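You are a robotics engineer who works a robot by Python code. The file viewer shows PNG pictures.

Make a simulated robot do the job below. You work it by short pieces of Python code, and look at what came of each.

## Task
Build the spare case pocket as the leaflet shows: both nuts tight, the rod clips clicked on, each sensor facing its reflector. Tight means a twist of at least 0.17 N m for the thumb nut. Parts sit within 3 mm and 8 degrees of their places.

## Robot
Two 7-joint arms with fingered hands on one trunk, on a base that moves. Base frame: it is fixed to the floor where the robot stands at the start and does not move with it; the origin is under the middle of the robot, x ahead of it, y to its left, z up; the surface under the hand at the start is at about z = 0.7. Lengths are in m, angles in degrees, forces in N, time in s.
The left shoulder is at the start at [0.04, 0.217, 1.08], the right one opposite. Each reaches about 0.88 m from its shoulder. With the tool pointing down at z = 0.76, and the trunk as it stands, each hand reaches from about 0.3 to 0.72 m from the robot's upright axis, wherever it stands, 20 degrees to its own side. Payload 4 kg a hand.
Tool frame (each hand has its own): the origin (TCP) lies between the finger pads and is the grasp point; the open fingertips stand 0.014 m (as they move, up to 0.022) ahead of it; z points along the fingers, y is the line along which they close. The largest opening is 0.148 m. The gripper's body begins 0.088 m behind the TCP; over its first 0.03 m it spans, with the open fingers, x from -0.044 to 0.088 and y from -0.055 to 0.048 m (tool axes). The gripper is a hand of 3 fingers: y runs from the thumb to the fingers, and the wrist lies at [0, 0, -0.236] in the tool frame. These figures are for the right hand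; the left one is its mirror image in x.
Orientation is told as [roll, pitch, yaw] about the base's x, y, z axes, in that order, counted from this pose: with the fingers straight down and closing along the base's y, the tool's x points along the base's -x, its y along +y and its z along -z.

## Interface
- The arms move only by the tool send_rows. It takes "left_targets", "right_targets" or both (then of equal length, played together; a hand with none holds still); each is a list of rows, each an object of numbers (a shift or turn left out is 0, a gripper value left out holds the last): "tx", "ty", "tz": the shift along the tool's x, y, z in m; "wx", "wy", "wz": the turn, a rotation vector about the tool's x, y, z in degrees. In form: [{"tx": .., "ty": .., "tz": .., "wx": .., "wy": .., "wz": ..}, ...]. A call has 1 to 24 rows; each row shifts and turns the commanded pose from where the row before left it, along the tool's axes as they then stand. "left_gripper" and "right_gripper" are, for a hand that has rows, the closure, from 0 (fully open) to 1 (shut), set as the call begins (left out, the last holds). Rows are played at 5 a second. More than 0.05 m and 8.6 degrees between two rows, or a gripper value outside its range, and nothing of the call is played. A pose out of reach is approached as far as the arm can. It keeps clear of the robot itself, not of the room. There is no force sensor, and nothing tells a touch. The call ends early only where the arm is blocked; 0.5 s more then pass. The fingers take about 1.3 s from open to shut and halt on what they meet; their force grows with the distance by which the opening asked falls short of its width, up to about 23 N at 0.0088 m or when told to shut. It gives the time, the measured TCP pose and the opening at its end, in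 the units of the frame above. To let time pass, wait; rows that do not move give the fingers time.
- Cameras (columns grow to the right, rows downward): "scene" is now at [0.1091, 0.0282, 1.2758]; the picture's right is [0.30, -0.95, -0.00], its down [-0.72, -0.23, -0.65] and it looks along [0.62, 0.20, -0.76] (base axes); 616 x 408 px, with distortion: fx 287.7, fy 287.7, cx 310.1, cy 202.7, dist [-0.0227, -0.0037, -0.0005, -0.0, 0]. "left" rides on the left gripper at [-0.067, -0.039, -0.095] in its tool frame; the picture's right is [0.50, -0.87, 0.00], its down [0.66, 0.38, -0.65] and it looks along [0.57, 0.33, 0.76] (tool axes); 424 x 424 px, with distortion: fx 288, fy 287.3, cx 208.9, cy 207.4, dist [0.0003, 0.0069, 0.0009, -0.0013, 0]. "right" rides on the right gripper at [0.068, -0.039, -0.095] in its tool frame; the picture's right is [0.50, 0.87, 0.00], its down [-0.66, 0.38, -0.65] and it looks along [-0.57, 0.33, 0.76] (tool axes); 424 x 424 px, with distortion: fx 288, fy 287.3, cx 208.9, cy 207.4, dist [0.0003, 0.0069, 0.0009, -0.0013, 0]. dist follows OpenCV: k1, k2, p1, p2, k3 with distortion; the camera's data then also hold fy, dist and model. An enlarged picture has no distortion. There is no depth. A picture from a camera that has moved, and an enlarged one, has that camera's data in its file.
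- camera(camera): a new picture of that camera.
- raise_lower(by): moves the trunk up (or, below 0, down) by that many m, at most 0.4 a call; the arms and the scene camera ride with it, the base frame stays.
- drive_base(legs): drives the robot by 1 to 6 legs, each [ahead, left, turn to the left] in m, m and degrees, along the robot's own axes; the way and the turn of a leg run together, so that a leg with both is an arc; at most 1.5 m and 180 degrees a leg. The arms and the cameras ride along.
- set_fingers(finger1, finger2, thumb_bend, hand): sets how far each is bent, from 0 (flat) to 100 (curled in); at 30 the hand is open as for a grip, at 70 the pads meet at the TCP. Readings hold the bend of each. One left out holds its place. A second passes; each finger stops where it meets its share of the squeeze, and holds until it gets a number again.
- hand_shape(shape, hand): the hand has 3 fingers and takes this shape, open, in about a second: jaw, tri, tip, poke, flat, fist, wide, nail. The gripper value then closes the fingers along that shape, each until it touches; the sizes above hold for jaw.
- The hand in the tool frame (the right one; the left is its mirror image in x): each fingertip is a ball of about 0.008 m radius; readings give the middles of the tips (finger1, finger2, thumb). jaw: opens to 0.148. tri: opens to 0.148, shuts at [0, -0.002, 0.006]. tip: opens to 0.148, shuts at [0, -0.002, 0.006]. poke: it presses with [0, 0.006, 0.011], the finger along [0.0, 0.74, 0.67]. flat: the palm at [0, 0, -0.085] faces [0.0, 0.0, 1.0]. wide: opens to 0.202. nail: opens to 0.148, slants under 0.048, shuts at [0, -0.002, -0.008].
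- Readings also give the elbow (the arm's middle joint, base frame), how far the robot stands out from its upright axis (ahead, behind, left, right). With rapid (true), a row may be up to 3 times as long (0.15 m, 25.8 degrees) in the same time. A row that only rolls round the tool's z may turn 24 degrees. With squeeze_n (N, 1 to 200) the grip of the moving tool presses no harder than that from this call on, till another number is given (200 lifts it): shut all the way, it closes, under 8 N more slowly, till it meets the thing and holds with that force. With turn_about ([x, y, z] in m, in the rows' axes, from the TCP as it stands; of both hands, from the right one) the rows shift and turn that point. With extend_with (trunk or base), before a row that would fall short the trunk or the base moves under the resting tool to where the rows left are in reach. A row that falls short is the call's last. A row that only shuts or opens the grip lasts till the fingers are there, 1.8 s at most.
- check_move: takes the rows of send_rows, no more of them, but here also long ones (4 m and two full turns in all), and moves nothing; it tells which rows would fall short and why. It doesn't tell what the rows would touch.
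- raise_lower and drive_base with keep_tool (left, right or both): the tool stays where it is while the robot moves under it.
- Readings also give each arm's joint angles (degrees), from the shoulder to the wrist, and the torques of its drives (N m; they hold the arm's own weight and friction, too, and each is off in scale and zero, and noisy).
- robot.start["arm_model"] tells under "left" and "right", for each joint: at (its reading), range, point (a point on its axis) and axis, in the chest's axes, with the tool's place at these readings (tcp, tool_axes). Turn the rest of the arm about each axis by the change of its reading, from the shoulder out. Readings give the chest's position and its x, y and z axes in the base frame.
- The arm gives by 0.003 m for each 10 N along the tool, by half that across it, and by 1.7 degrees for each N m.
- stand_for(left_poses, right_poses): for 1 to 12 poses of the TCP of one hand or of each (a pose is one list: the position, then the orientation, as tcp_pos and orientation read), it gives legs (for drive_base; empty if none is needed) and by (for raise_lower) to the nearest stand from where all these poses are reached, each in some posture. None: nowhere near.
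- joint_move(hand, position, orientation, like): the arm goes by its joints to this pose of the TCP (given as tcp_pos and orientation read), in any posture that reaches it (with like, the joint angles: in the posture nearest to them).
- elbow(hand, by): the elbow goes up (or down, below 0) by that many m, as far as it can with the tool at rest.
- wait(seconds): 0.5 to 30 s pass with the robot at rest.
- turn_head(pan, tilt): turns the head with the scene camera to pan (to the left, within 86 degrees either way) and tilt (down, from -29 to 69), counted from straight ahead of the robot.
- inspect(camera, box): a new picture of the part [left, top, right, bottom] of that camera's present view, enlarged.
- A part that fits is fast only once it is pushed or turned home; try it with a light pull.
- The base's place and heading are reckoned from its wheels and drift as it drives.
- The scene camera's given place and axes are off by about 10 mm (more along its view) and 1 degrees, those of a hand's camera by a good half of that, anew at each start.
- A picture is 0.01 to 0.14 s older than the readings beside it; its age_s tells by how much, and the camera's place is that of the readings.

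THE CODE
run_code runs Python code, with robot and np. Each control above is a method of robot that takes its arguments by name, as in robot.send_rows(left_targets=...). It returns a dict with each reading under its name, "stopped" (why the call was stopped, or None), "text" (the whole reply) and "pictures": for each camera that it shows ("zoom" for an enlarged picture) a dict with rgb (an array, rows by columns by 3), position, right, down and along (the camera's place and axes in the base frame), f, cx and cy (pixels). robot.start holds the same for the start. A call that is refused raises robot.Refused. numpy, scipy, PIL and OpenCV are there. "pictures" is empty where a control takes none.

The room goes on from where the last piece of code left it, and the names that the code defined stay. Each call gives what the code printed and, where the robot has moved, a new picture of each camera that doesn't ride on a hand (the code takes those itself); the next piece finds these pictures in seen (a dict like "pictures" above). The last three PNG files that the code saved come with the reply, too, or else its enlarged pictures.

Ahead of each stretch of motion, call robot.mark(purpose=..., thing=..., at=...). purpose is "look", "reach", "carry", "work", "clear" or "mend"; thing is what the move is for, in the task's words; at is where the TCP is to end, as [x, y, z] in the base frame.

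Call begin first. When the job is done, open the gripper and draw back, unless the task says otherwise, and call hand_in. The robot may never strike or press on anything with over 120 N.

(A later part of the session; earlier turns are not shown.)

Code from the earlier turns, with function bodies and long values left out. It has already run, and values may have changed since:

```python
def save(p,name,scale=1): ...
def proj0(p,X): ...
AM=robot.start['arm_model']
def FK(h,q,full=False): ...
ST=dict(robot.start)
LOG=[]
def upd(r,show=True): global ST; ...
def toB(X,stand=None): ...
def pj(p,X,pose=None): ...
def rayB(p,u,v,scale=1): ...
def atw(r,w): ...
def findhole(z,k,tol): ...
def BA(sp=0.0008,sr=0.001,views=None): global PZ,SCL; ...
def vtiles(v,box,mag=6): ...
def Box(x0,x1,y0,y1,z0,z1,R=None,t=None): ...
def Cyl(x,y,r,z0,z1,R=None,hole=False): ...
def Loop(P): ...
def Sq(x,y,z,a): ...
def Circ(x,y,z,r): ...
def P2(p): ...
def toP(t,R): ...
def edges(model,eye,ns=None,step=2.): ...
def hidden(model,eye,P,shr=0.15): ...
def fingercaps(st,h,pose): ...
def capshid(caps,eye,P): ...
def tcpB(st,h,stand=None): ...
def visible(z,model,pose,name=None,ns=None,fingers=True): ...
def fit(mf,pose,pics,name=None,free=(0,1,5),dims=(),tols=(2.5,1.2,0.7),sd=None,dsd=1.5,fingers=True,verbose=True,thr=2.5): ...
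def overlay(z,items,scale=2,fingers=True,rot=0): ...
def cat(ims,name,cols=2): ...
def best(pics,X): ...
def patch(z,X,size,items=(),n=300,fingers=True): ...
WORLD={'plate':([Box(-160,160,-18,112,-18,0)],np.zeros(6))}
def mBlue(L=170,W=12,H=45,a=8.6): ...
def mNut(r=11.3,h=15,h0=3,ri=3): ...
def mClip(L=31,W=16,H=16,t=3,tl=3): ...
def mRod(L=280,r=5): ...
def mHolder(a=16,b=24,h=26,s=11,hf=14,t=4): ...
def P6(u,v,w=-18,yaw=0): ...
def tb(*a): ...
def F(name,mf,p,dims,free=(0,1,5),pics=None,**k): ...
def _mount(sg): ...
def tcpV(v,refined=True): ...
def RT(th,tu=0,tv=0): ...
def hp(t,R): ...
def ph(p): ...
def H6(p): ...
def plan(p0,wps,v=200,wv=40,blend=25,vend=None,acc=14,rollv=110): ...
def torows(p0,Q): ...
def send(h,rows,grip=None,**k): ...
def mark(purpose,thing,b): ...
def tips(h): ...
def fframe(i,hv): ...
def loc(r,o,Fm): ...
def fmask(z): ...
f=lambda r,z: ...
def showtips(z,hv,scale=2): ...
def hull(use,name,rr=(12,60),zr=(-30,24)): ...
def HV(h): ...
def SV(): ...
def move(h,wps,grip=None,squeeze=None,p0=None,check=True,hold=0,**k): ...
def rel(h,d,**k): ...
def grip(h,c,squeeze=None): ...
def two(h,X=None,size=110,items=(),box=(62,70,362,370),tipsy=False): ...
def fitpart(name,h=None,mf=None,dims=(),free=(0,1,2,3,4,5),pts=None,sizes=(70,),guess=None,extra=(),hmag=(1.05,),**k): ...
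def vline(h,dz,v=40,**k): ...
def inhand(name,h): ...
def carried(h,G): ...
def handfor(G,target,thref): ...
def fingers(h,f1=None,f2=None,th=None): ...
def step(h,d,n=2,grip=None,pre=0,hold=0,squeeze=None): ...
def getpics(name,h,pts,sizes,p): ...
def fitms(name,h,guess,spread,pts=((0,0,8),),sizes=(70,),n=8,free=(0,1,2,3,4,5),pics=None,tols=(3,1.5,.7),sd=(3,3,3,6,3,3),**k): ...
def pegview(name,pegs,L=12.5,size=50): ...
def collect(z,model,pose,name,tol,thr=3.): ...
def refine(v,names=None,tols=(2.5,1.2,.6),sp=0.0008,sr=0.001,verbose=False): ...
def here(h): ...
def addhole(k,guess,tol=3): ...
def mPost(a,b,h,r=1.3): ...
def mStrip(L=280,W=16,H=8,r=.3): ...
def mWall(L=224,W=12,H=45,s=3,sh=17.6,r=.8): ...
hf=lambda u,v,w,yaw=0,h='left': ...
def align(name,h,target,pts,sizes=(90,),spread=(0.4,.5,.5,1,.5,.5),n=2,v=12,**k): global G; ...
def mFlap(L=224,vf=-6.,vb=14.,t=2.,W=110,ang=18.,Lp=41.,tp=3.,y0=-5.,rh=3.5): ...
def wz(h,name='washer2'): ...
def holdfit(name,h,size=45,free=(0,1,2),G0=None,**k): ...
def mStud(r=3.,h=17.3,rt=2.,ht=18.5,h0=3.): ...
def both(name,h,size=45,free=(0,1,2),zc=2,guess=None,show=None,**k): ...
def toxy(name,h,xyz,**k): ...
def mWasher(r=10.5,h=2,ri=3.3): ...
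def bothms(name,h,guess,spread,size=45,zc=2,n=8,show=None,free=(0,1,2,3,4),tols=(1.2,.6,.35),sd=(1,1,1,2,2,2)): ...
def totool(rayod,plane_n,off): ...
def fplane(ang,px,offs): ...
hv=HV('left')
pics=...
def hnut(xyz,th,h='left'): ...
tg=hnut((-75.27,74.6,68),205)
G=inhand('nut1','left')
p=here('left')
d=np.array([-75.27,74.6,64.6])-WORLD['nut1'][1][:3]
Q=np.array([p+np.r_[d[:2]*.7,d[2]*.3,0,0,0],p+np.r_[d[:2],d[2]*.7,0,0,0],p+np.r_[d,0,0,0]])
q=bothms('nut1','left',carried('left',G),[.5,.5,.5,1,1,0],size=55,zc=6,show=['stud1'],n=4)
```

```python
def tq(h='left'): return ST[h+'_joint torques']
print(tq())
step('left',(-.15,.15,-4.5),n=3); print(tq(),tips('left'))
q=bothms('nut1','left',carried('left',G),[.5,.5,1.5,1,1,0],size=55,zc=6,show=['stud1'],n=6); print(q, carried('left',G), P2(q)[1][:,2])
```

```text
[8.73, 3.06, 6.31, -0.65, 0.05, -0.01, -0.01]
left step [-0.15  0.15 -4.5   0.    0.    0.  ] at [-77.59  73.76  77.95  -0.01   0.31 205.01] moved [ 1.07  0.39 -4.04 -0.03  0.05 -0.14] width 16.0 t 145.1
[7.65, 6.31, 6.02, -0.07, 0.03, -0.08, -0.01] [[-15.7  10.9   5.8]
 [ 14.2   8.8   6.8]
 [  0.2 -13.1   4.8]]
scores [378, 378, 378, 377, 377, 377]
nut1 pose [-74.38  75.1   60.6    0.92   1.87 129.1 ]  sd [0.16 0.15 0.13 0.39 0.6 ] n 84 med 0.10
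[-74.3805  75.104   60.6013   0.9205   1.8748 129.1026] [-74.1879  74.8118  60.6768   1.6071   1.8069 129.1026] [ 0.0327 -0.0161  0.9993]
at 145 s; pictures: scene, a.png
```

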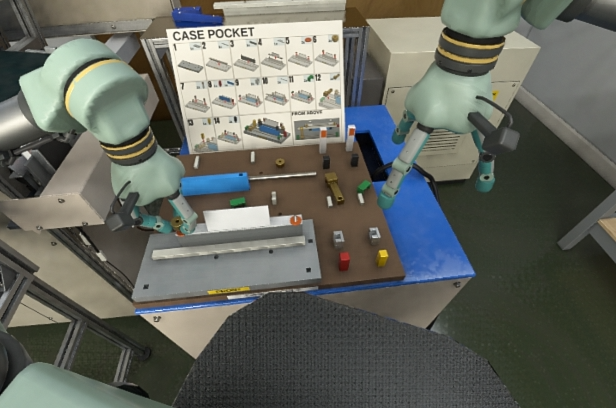

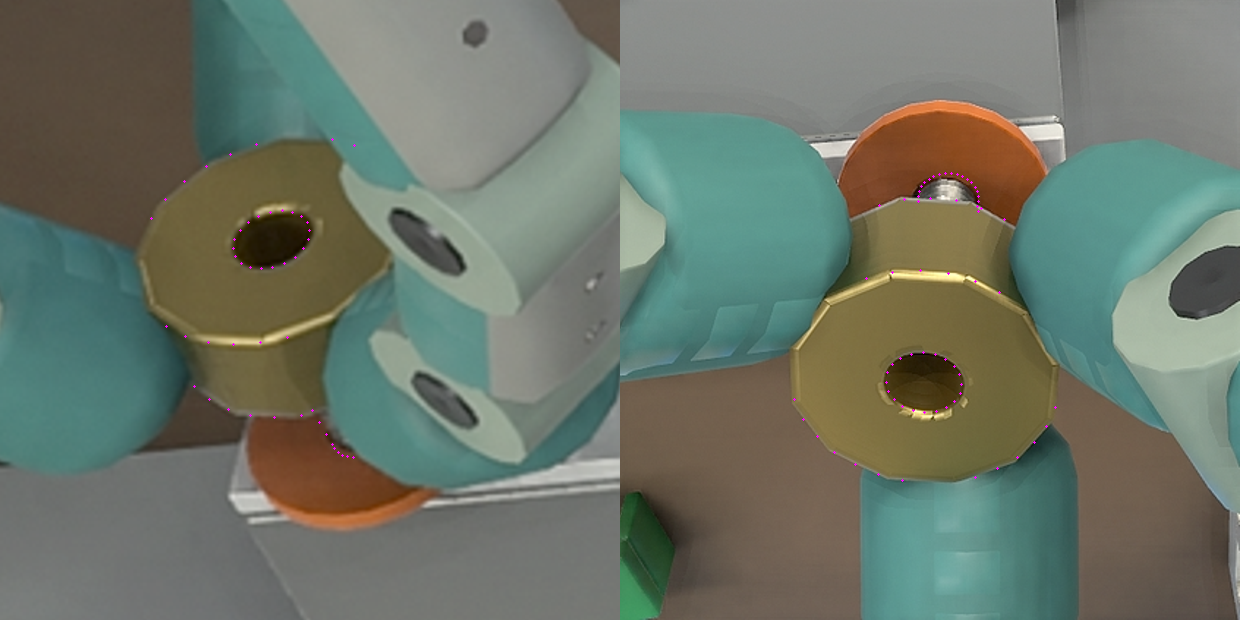

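```python
step('left',(-.7,-.4,-4.5),n=3); print(tq(),tips('left'))
q=bothms('nut1','left',carried('left',G),[.5,.5,1.5,1,1,0],size=55,zc=6,show=['stud1'],n=6); print(q, carried('left',G), P2(q)[1][:,2])
```

```text
left step [-0.7 -0.4 -4.5  0.   0.   0. ] at [-76.85  73.58  74.91   0.01   0.39 204.88] moved [ 0.73 -0.17 -3.04  0.03  0.07 -0.13] width 15.7 t 146.3
[6.81, 11.58, 5.46, -0.35, 0.3, -0.3, -0.06] [[-16.4   9.8   6.2]
 [ 13.    8.7   4.2]
 [ -0.3 -13.    6. ]]
scores [334, 334, 334, 333, 333, 333]
nut1 pose [-74.21  75.03  57.62   2.09   1.83 128.97]  sd [0.17 0.16 0.12 0.45 0.65] n 73 med 0.09
[-74.211   75.0261  57.6155   2.0879   1.8324 128.968 ] [-73.4737  74.6373  57.6326   1.6371   1.8776 128.968 ] [ 0.032  -0.0364  0.9988]
at 146 s; pictures: scene, a.png
```

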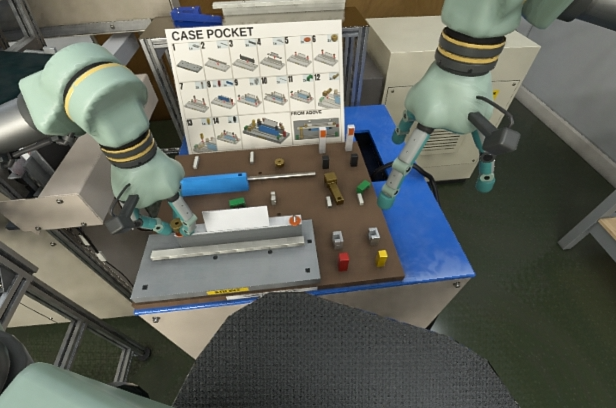

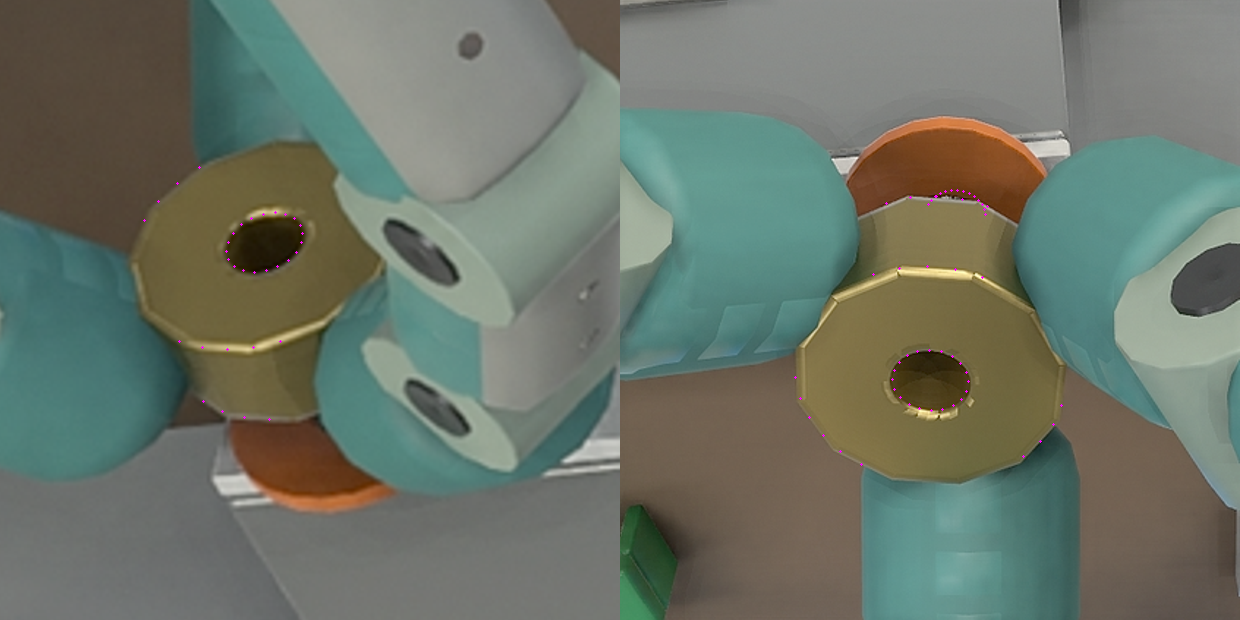

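```python
for s in LOG[-9:]:
    print(s['time'],s['robot x, y, heading'],s['chest position'],np.round(s['chest axes'][0],4),s['left_joint angles'],s['left_joint torques'],np.round(toB(np.array(s['left_elbow']))),np.round(toB(np.array(s['left_tcp_pos'])),1))
print(ST['text'])
sv=SV(); save(sv.zoom([0,20,200,260]),'a.png',2)
save(HV('right').full,'b.png',2)
```

```text
132.4 [0.1118, -0.0483, -0.2] [0.1137, -0.0478, 1.0028] [ 1.     -0.0006 -0.004 ] [88.8, 76.1, -76.7, 116.0, -129.5, 125.9, -9.6] [9.41, 0.48, 7.11, 0.03, -0.11, -0.05, -0.01] [-352.   17.  275.] [-117.9  163.6   90.6]
133.3 [0.1118, -0.0483, -0.2] [0.1137, -0.0479, 1.0028] [ 1.     -0.0007 -0.004 ] [88.7, 76.1, -76.7, 116.2, -129.6, 125.9, -9.4] [9.94, 0.33, 7.13, -0.32, -0.03, 0.03, -0.03] [-352.   17.  275.] [-117.7  163.3   90.5]
134.9 [0.1118, -0.0483, -0.2] [0.1136, -0.0478, 1.0028] [ 1.     -0.0007 -0.0039] [77.9, 79.6, -76.0, 116.4, -128.3, 113.6, 9.6] [9.32, 2.93, 7.4, 0.63, -0.06, 0.06, -0.04] [-370.   -3.  258.] [-140.6  163.5   30.5]
136.4 [0.1118, -0.0483, -0.2] [0.1135, -0.0483, 1.0029] [ 1.     -0.0007 -0.0038] [73.3, 79.4, -76.8, 116.4, -128.4, 107.0, 13.1] [8.44, 3.21, 6.98, 0.37, -0.1, -0.07, -0.01] [-367.   -3.  247.] [-137.8  164.3   -0.4]
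138.8 [0.1118, -0.0484, -0.2] [0.1136, -0.0484, 1.0028] [ 1.     -0.0006 -0.0039] [73.3, 79.4, -76.8, 116.3, -128.4, 106.9, 13.0] [8.18, 3.19, 6.91, 0.6, 0.0, 0.05, -0.05] [-367.   -3.  247.] [-137.8  164.5   -0.4]
143.0 [0.1118, -0.0484, -0.2] [0.1142, -0.0485, 1.0018] [ 1.     -0.0007 -0.004 ] [71.5, 72.4, -54.7, 136.0, -131.8, 135.2, 152.1] [9.88, 2.65, 6.38, -0.88, 0.04, 0.2, -0.06] [-340.   29.  242.] [-77.7  75.9  84.1]
144.2 [0.1118, -0.0483, -0.2] [0.1141, -0.0486, 1.0018] [ 1.     -0.0007 -0.0039] [70.7, 72.9, -54.6, 136.1, -131.8, 134.4, 152.2] [8.73, 3.06, 6.31, -0.65, 0.05, -0.01, -0.01] [-345.   26.  242.] [-79.   76.3  82.4]
145.1 [0.1119, -0.0484, -0.3] [0.1146, -0.0489, 1.0009] [ 1.     -0.0011 -0.0049] [69.7, 73.2, -54.6, 136.2, -131.9, 133.4, 152.4] [7.65, 6.31, 6.02, -0.07, 0.03, -0.08, -0.01] [-345.   27.  241.] [-77.5  75.7  77.6]
146.3 [0.112, -0.0484, -0.3] [0.1181, -0.0511, 1.0026] [ 1.     -0.0014 -0.007 ] [69.0, 73.5, -54.4, 136.7, -131.9, 132.6, 152.8] [6.81, 11.58, 5.46, -0.35, 0.3, -0.3, -0.06] [-345.   22.  237.] [-77.   74.6  75.3]
time: 146.3
left_tcp_pos: [0.4331, 0.2868, 0.8097]
left_orientation: [-0.3, 0.2, -130.7]
left_width: 0.0157
left_shape: jaw
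left_bend: [64.0, 66.0, 67.0]
left_fingertips: [[-0.0164, 0.0098, 0.0062], [0.013, 0.0087, 0.0042], [-0.0003, -0.013, 0.006]]
left_joint angles: [69.0, 73.5, -54.4, 136.7, -131.9, 132.6, 152.8]
left_joint torques: [6.81, 11.58, 5.46, -0.35, 0.3, -0.3, -0.06]
left_elbow: [0.2749, 0.5089, 0.9708]
right_tcp_pos: [0.5634, -0.0809, 0.9175]
right_orientation: [0.0, 0.2, -0.2]
right_width: 0.1478
right_shape: jaw
right_bend: [30.0, 30.0, 30.0]
right_fingertips: [[0.071, 0.0415, 0.006], [-0.0713, 0.04, 0.0056], [0.0002, -0.0823, 0.0064]]
right_joint angles: [107.3, 17.4, -85.0, 97.8, -113.5, 120.5, 131.2]
right_joint torques: [16.47, 0.95, 6.43, -1.36, -0.05, 0.0, -0.01]
right_elbow: [0.4899, -0.3462, 1.1137]
left joints allow a turn about the tool's z of: [330.0, -40.0]
trunk travel left (down, up): [-0.17, 0.336]
robot x, y, heading: [0.112, -0.0484, -0.3]
stands out: [0.535, 0.276, 0.631, 0.357]
chest position: [0.1181, -0.0511, 1.0026]
chest axes: [[1.0, -0.0014, -0.007], [0.0014, 1.0, 0.0013], [0.007, -0.0013, 1.0]]
head pan, tilt: [17.7, 49.0]
at 146 s; pictures: a.png, b.png
```

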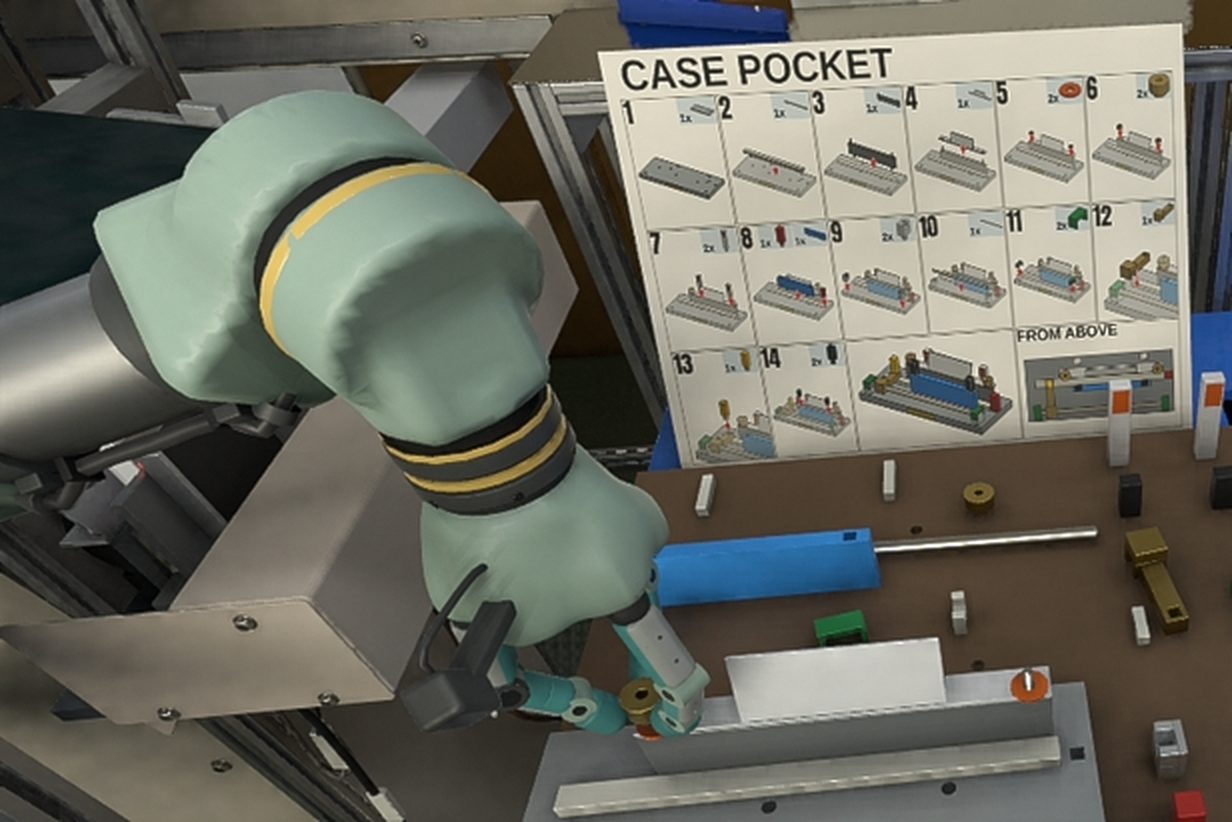

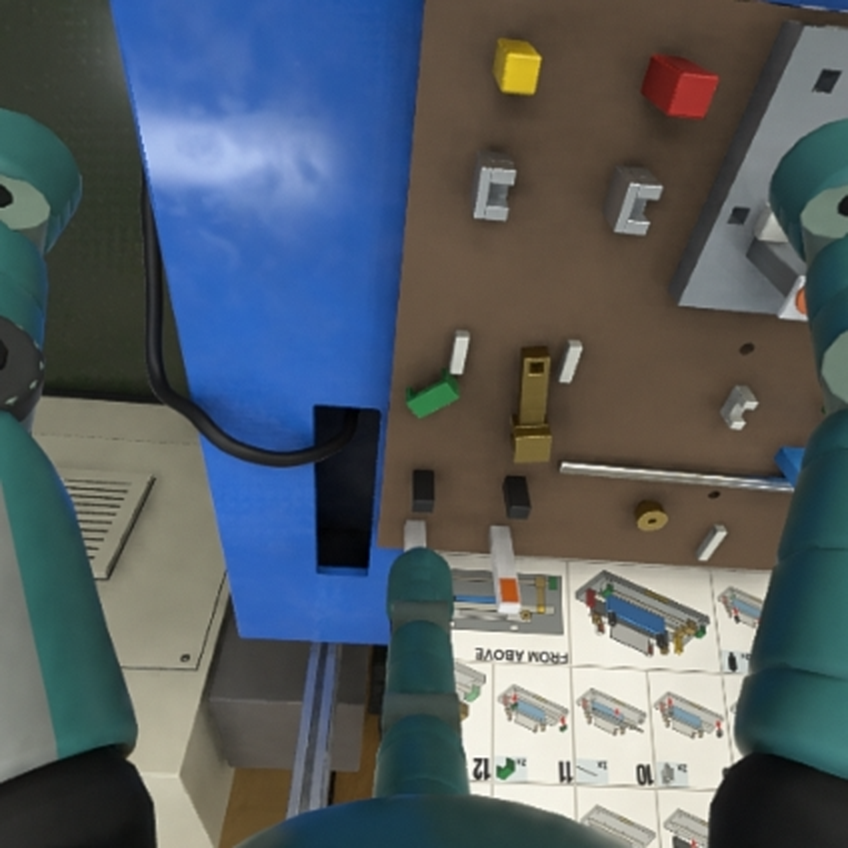

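```python
mark('mend','left elbow off the machine beside the table',here('left')[:3])
upd(robot.elbow(hand='left',by=0.07))
s=ST; print(s['text'][:300]); print(s['time'],s['robot x, y, heading'],s['chest position'],np.round(s['chest axes'][0],4),s['left_joint angles'],s['left_joint torques'],np.round(toB(np.array(s['left_elbow']))),np.round(toB(np.array(s['left_tcp_pos'])),1))
print(here('left'))
q=bothms('nut1','left',carried('left',G),[.5,.5,1.5,1,1,0],size=55,zc=6,show=['stud1'],n=6); print(q, carried('left',G), P2(q)[1][:,2])
```

```text
STOPPED: stopped (left hand): the arm was blocked; the commanded pose is now the measured one
time: 147.0
left_tcp_pos: [0.4319, 0.2855, 0.8087]
left_orientation: [-0.4, 0.3, -130.6]
left_width: 0.0156
left_shape: jaw
left_bend: [64.0, 66.0, 67.0]
left_fingertips: [[-0.0164, 0.0098, 0.0062], [0.0135, 0.0076, 0.0058], [-0.0003, -0.013, 0.006]]
left_joint angles: [70.5, 73.7, -56.0, 136.7, -13
147.0 [0.1118, -0.0484, -0.2] [0.1165, -0.0502, 0.9996] [ 1.     -0.0007 -0.0064] [70.5, 73.7, -56.0, 136.7, -131.2, 131.8, 153.5] [6.37, 9.72, 5.55, -1.23, 0.09, -0.51, -0.06] [-347.   25.  243.] [-76.3  73.   74.3]
[-76.7837  72.4585  75.1313   0.0641   0.4665 204.9584]
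scores [339, 338, 338, 338, 335, 334]
nut1 pose [-74.11  74.15  57.27   2.36   1.56 129.05]  sd [0.18 0.17 0.12 0.45 0.66] n 77 med 0.10
[-74.1099  74.1492  57.2729   2.3598   1.564  129.0483] [-73.4306  73.5313  57.8543   1.6865   1.9578 129.0483] [ 0.0273 -0.0412  0.9988]
at 147 s; pictures: scene, a.png
```

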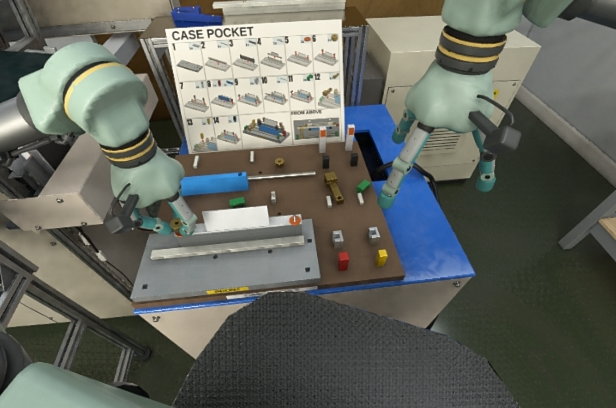

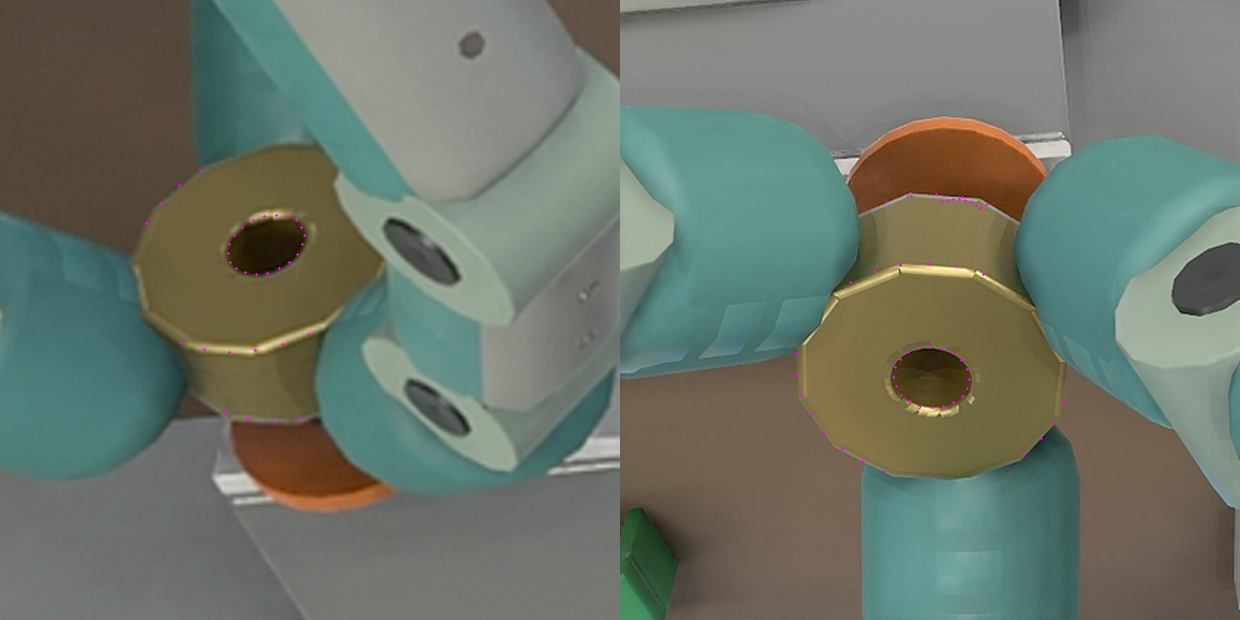

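```python
mark('look','what the left arm touches',here('left')[:3])
r=robot.turn_head(pan=68,tilt=36); upd(r)
s=ST; print(s['time'],s['robot x, y, heading'],s['chest position'],np.round(s['chest axes'][0],4),s['left_joint angles'],s['left_joint torques'],np.round(toB(np.array(s['left_elbow']))))
z=robot.inspect(camera='scene',box=[60,20,460,285])['pictures']['zoom']; save(z,'a.png',2)
sL=robot.camera(camera='scene')['pictures']['scene']; save(sL,'b.png',2)
print(proj0(sL,np.array(s['left_elbow'])))
```

```text
148.6 [0.1118, -0.0484, -0.2] [0.1165, -0.0503, 0.9995] [ 1.     -0.0008 -0.0062] [70.5, 73.7, -56.0, 136.7, -131.2, 131.8, 153.4] [6.84, 8.31, 5.5, -0.85, 0.14, -0.34, -0.07] [-347.   25.  243.]
[[265.6804 156.4496]]
at 149 s; pictures: scene, a.png, b.png
```

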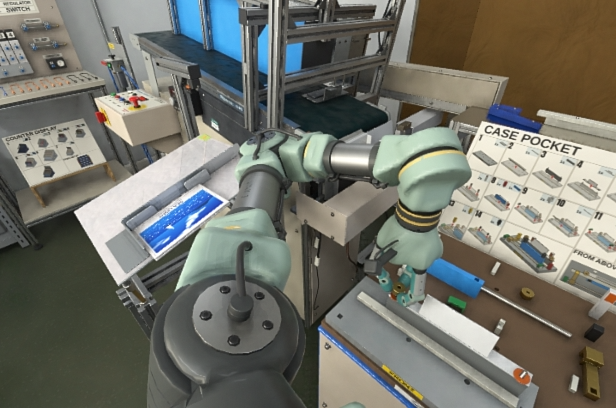

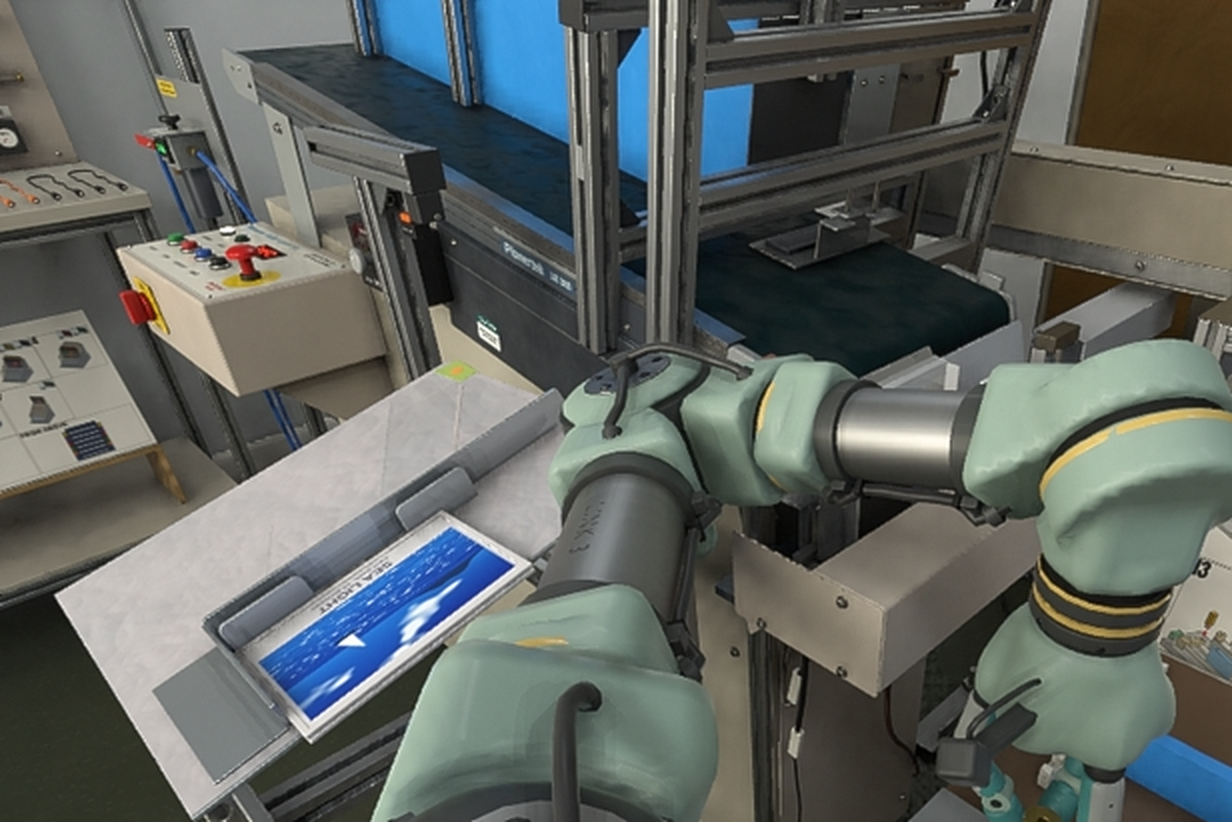

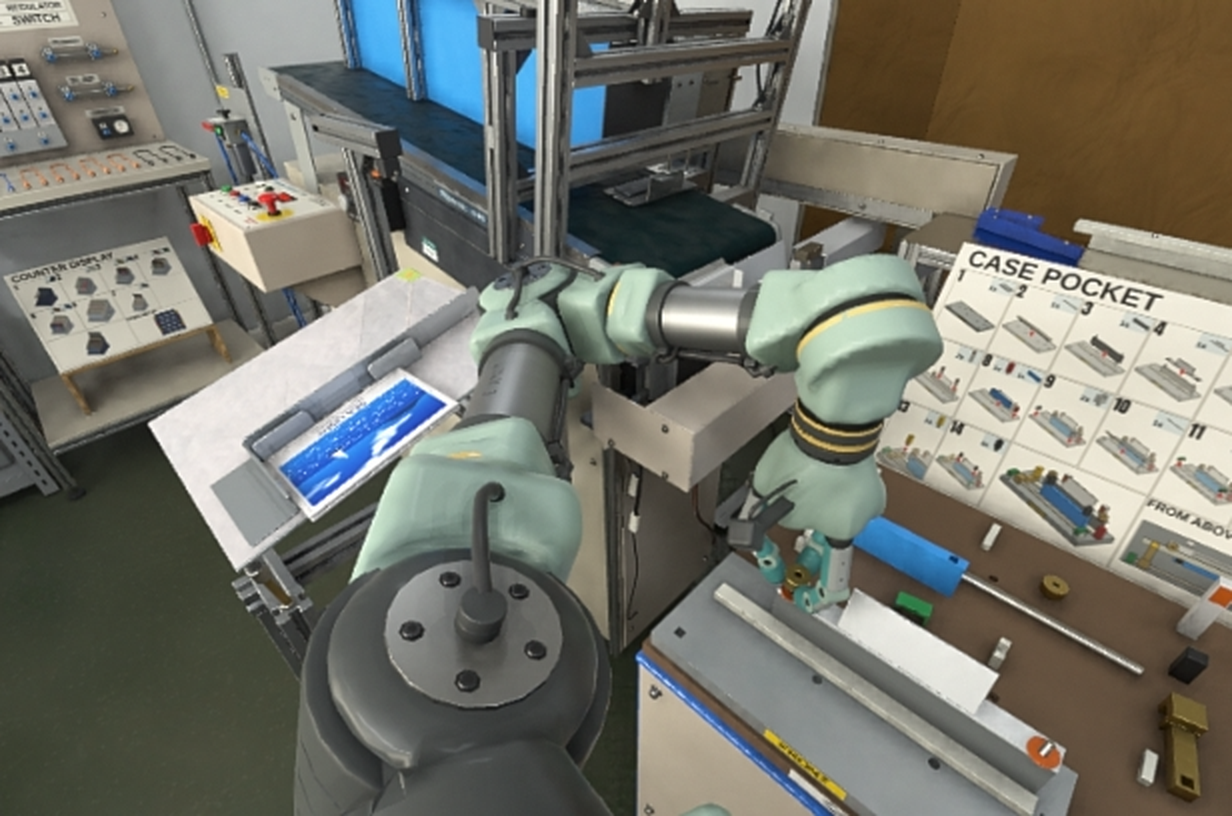

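```python
z=robot.inspect(camera='scene',box=[200,80,360,220])['pictures']['zoom']; save(z,'a.png',2)
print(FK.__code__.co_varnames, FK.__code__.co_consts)
out=FK('left',np.array(ST['left_joint angles']),full=True); print(out)
print(AM['left'])
```

```text
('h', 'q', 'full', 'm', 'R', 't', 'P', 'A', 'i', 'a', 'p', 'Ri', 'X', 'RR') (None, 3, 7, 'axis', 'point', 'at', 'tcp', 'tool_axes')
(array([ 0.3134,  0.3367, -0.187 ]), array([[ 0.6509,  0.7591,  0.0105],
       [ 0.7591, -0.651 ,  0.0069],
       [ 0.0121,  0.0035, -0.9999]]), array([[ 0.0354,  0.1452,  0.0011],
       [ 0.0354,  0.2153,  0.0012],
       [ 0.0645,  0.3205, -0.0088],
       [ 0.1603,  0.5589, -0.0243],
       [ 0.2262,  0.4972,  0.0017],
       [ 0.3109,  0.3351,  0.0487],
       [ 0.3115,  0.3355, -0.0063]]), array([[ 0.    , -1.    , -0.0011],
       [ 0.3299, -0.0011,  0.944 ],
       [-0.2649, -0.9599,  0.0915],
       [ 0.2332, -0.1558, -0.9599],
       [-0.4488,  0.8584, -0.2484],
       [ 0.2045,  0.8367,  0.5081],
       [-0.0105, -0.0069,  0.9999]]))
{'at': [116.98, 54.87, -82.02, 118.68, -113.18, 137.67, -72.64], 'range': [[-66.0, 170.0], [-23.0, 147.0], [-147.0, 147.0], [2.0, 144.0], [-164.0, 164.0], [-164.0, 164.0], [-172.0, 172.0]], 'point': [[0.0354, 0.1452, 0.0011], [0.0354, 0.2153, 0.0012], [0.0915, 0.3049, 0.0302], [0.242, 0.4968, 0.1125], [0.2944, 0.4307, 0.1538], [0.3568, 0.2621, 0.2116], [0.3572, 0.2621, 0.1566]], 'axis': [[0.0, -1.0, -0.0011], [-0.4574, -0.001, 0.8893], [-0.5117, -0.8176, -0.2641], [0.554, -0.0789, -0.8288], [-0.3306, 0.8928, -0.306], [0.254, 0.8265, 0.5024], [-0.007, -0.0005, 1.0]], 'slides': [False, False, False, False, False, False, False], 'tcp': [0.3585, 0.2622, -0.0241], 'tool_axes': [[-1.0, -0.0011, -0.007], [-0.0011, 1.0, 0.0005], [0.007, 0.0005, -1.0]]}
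at 149 s; pictures: a.png
```

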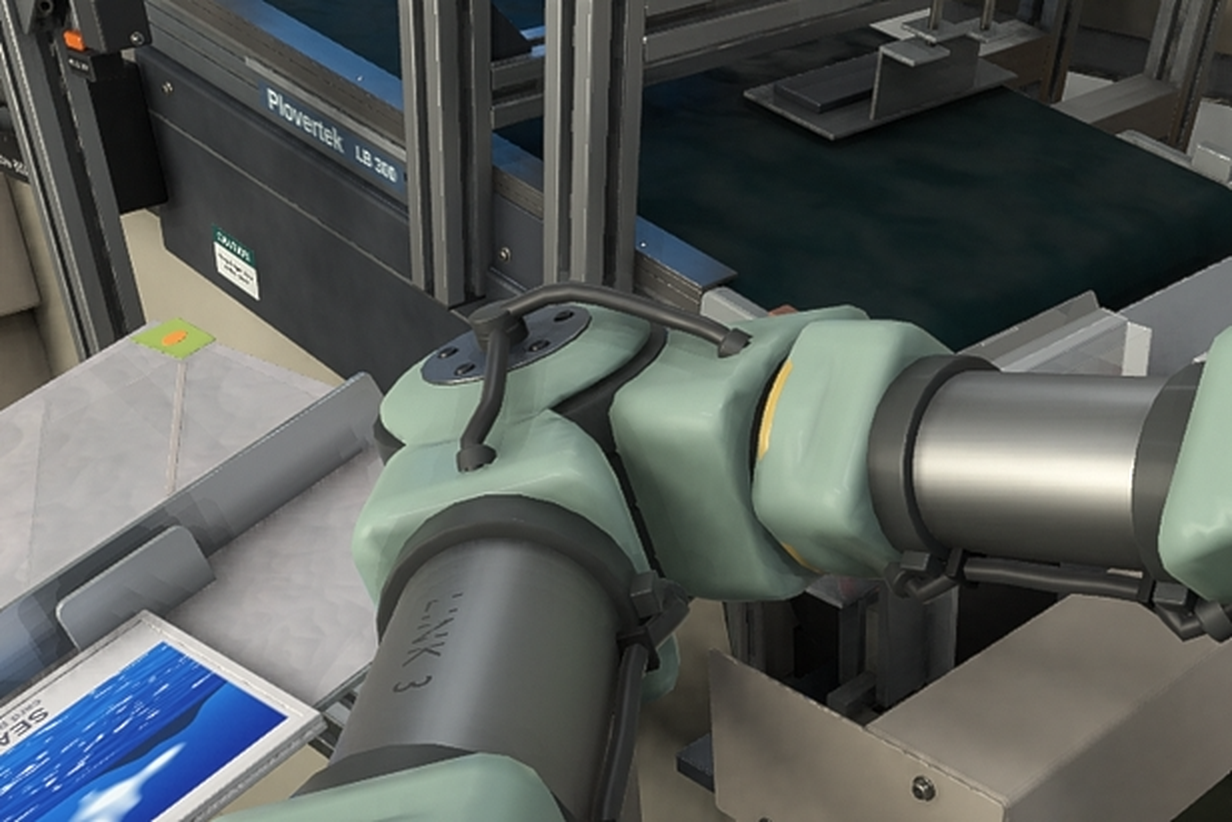

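```python
def arm(h='left'):
    s=ST; print('t',s['time'],s['robot x, y, heading'],s['chest position'],np.round(s['chest axes'][0],4),s[h+'_joint angles'],s[h+'_joint torques'],'elbow',np.round(toB(np.array(s[h+'_elbow']))),s['stopped'])
mark('mend','left elbow off the machine beside the table',(-76,74,100))
p=here('left'); Q=np.array([p+[0,0,d,0,0,0] for d in (3,9,17,24)])
send('left',[{}]*2+torows(p,Q),0.80); arm(); print(here('left'))
z=robot.inspect(camera='scene',box=[200,80,360,220])['pictures']['zoom']; save(z,'a.png',2)
save(HV('left').full,'b.png',2)
```

```text
t 150.9 [0.1118, -0.0482, -0.2] [0.1149, -0.0487, 0.9998] [ 1.     -0.0006 -0.0039] [75.1, 72.8, -55.9, 135.3, -130.5, 136.6, 150.8] [9.07, 2.44, 5.78, -1.11, -0.04, 0.1, -0.05] elbow [-345.   26.  251.] None
[-79.4789  73.7618  97.7133  -0.0739   0.2763 205.0662]
at 151 s; pictures: scene, a.png, b.png
```

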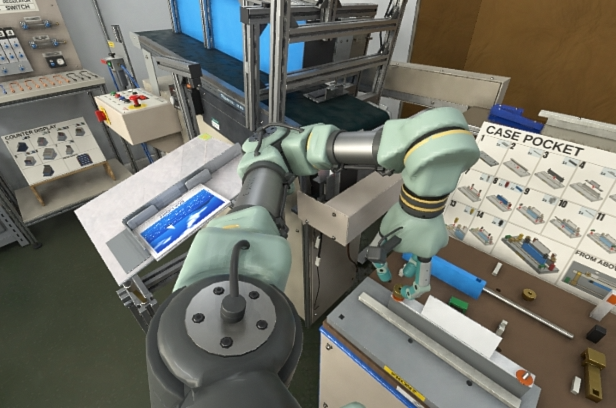

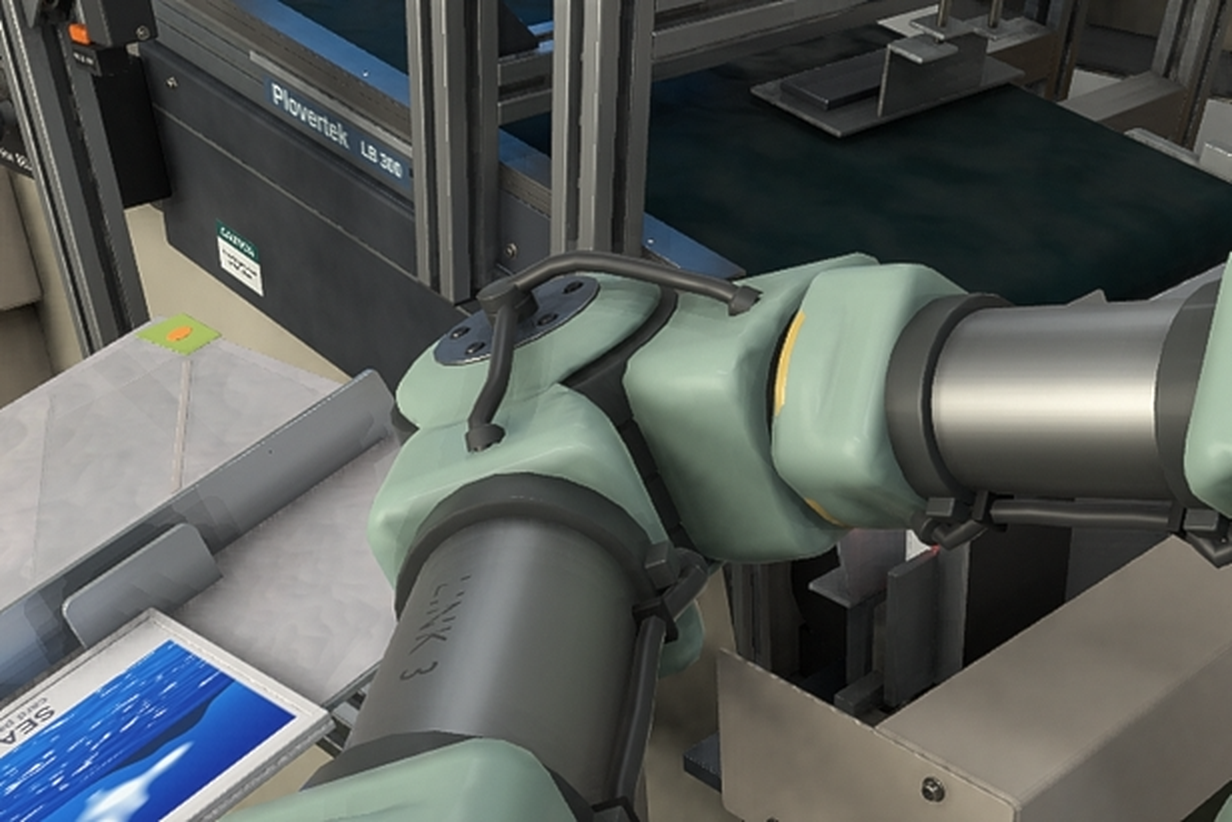

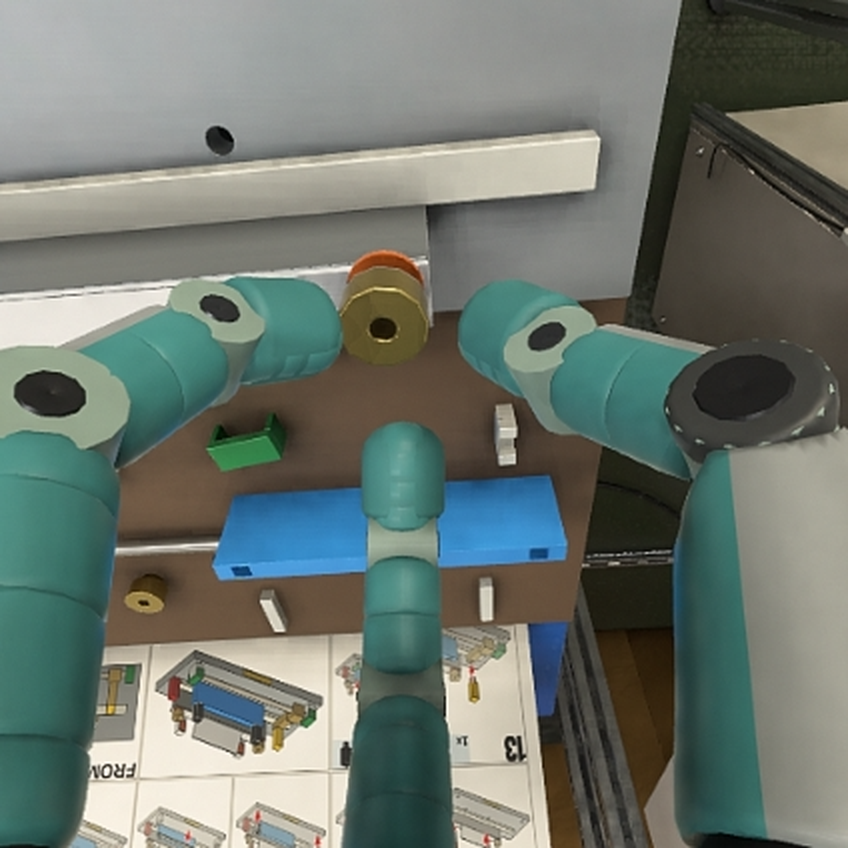

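```python
upd(robot.elbow(hand='left',by=0.10)); arm()
sL2=robot.camera(camera='scene')['pictures']['scene']; save(sL2,'b.png',2)
mark('look','the left stud',here('left')[:3])
upd(robot.turn_head(pan=17.7,tilt=49)); arm(); print(here('left'),ST.get("left joints allow a turn about the tool's z of"))
q=bothms('nut1','left',[-75.27,74.6,56,0,0,0],[.5,.5,2.5,1,1,0],size=55,zc=6,show=['stud1'],n=8); print(q, P2(q)[1][:,2])
```

```text
t 153.1 [0.1118, -0.0483, -0.2] [0.1143, -0.0487, 1.0026] [ 1.     -0.0007 -0.0038] [130.8, 73.1, -122.4, 135.4, -111.0, 105.8, 164.8] [8.19, -7.57, 6.55, -1.01, -0.01, 0.19, -0.06] elbow [-350.    9.  343.] None
t 154.7 [0.1118, -0.0483, -0.2] [0.1143, -0.0486, 1.0026] [ 1.     -0.0007 -0.0039] [130.7, 73.2, -122.2, 135.4, -111.1, 105.9, 164.7] [8.38, -8.13, 6.4, -1.2, 0.02, 0.12, -0.07] elbow [-350.    9.  343.] None
[-79.4734  73.8768  97.2846  -0.0906   0.2861 205.1008] [330.0, -40.0]
scores [397, 392, 385, 382, 357, 355, 281, 123]
nut1 pose [-75.03  74.78  53.28   0.53   0.83   0.  ]  sd [0.11 0.14 0.14 0.45 0.48] n 104 med 0.13
[-75.029   74.7822  53.2837   0.5331   0.8347   0.    ] [ 0.0146 -0.0093  0.9999]
at 155 s; pictures: scene, b.png, a.png
```

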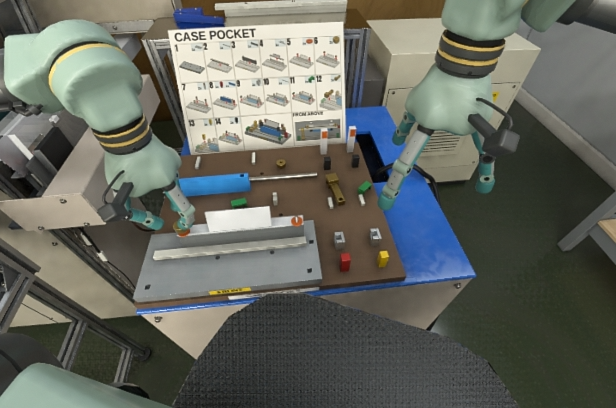

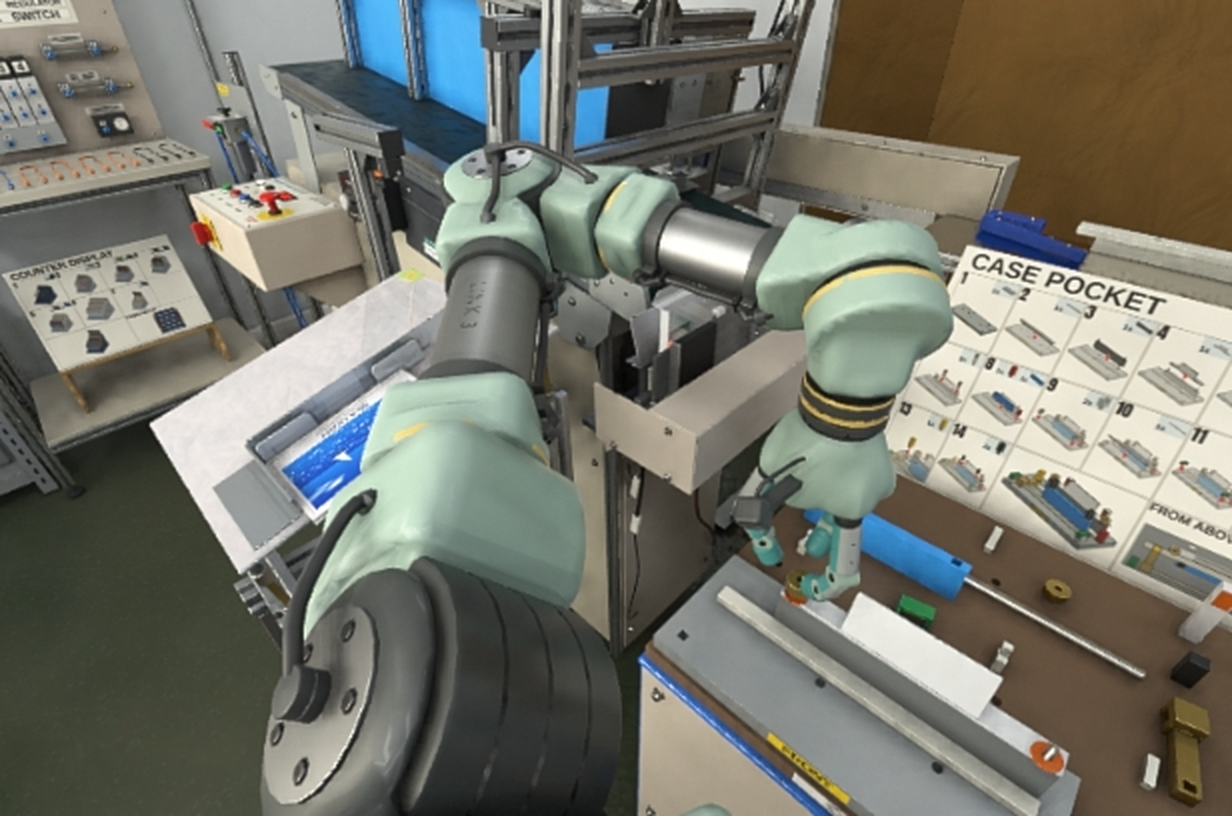

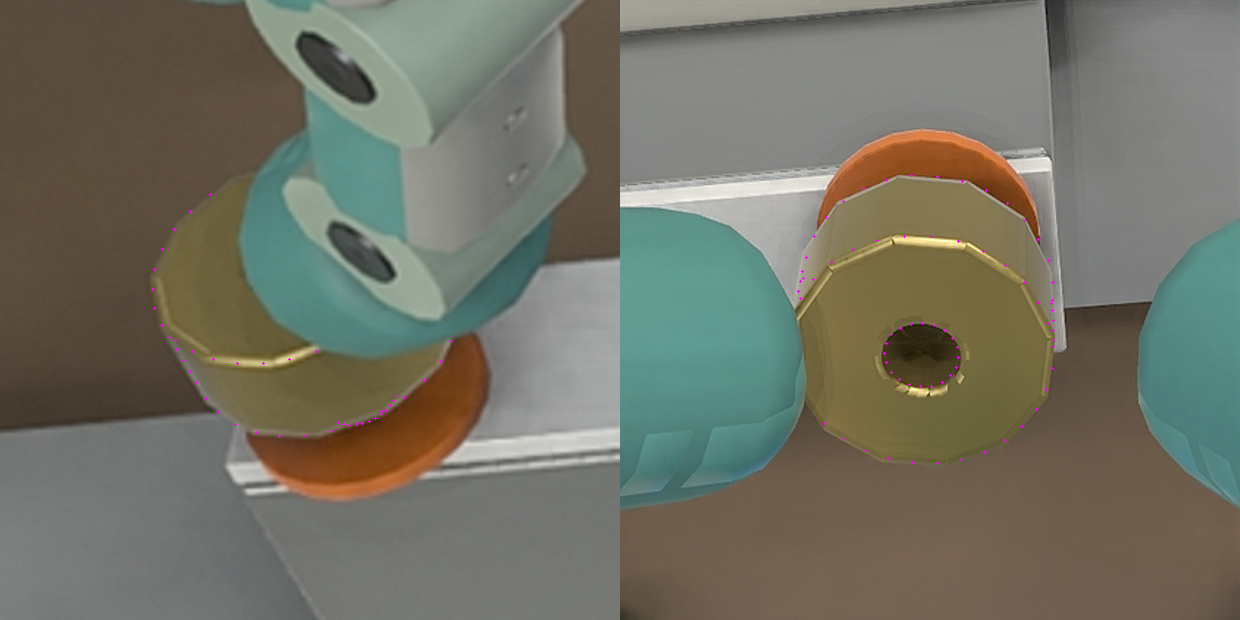

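```python
t,R=tcpV(hv); zb=hv.full
def fp(z,ang,px,offs):
    er=np.array([np.cos(np.radians(ang)),np.sin(np.radians(ang)),0]); et=np.array([-er[1],er[0],0])
    for off in offs:
        out=[]
        for q in px:
            x=totool(rayB(z,*q,2),et,off); out.append((round(float(x@er),1),round(float(x[2]),1)))
        print(ang,off,out)
fp(zb,150,[(236,315),(75,397)],(9,10,11.5))
fp(zb,270,[(501,353),(680,400)],(-9,-10,-11.5))
for b in WORLD['flap'][0]:
    if b['k']=='b': print({k:(np.round(v,2) if not isinstance(v,str) else v) for k,v in b.items()})
print(WORLD['flap'][1])
```

```text
150 9 [(35.7, -10.1), (48.3, -39.5)]
150 10 [(35.6, -11.6), (48.1, -40.4)]
150 11.5 [(35.6, -13.7), (47.7, -41.8)]
270 -9 [(25.5, -14.0), (46.3, -39.2)]
270 -10 [(25.7, -15.4), (46.2, -40.1)]
270 -11.5 [(26.2, -17.6), (46.0, -41.6)]
{'k': 'b', 'r': np.float64(0.0), 'lo': array([-111.92,   -6.  ,    0.  ]), 'hi': array([111.92,  14.04,   2.49]), 'R': array([[1., 0., 0.],
       [0., 1., 0.],
       [0., 0., 1.]]), 't': array([0., 0., 0.])}
{'k': 'b', 'r': np.float64(0.0), 'lo': array([-54.78,   0.  ,   0.  ]), 'hi': array([54.78,  2.27, 40.43]), 'R': array([[ 1.  , -0.  ,  0.  ],
       [ 0.  ,  0.93,  0.36],
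       [-0.  , -0.36,  0.93]]), 't': array([ 0.  , -6.06,  2.49])}
[24.9769 74.8234 45.7246  0.6854  0.189  -0.1446]
at 155 s; pictures: none, as the robot has not moved
```

```python
mark('reach','first thumb nut',(-75.15,74.7,72))
move('left',[(-75.15,74.7,86,205),(-75.15,74.7,71.9,205)],v=50,blend=5); arm()
grip('left',1.0,12); arm()
q=bothms('nut1','left',WORLD['nut1'][1],[.5,.5,.5,1,1,0],size=55,zc=6,show=['stud1'],n=4); print(q)
```

```text
left rows 4 at [-75.23  73.92  72.29  -0.1    0.28 205.05] err [-0.08 -0.78  0.39 -0.1   0.28  0.05] holes 1 width 30.3 t 156.0
t 156.0 [0.1118, -0.0483, -0.2] [0.114, -0.0483, 0.9987] [ 1.     -0.0007 -0.0039] [126.0, 72.9, -121.4, 136.1, -113.2, 103.1, 167.4] [9.55, -6.86, 6.24, -1.06, -0.01, 0.18, -0.06] elbow [-345.   17.  331.] None
left grip 1.0 at [-75.75  73.82  72.42  -0.1    0.26 205.11] width 18.7 tips [[-14.2, 9.3, 5.7], [14.5, 7.8, 5.0], [0.5, -16.4, 5.4]] t 157.1
t 157.1 [0.1118, -0.0483, -0.2] [0.114, -0.0482, 0.9987] [ 1.     -0.0007 -0.004 ] [126.0, 73.0, -121.4, 136.1, -113.1, 103.1, 167.3] [8.78, -7.54, 6.64, -0.77, -0.1, -0.02, 0.0] elbow [-349.   12.  328.] None
scores [376, 372, 371, 371]
nut1 pose [-74.82  74.76  53.61   1.09   0.1    0.  ]  sd [0.16 0.15 0.12 0.42 0.6 ] n 86 med 0.09
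[-74.819   74.7559  53.6137   1.0899   0.0967   0.    ]
at 157 s; pictures: scene, a.png
```

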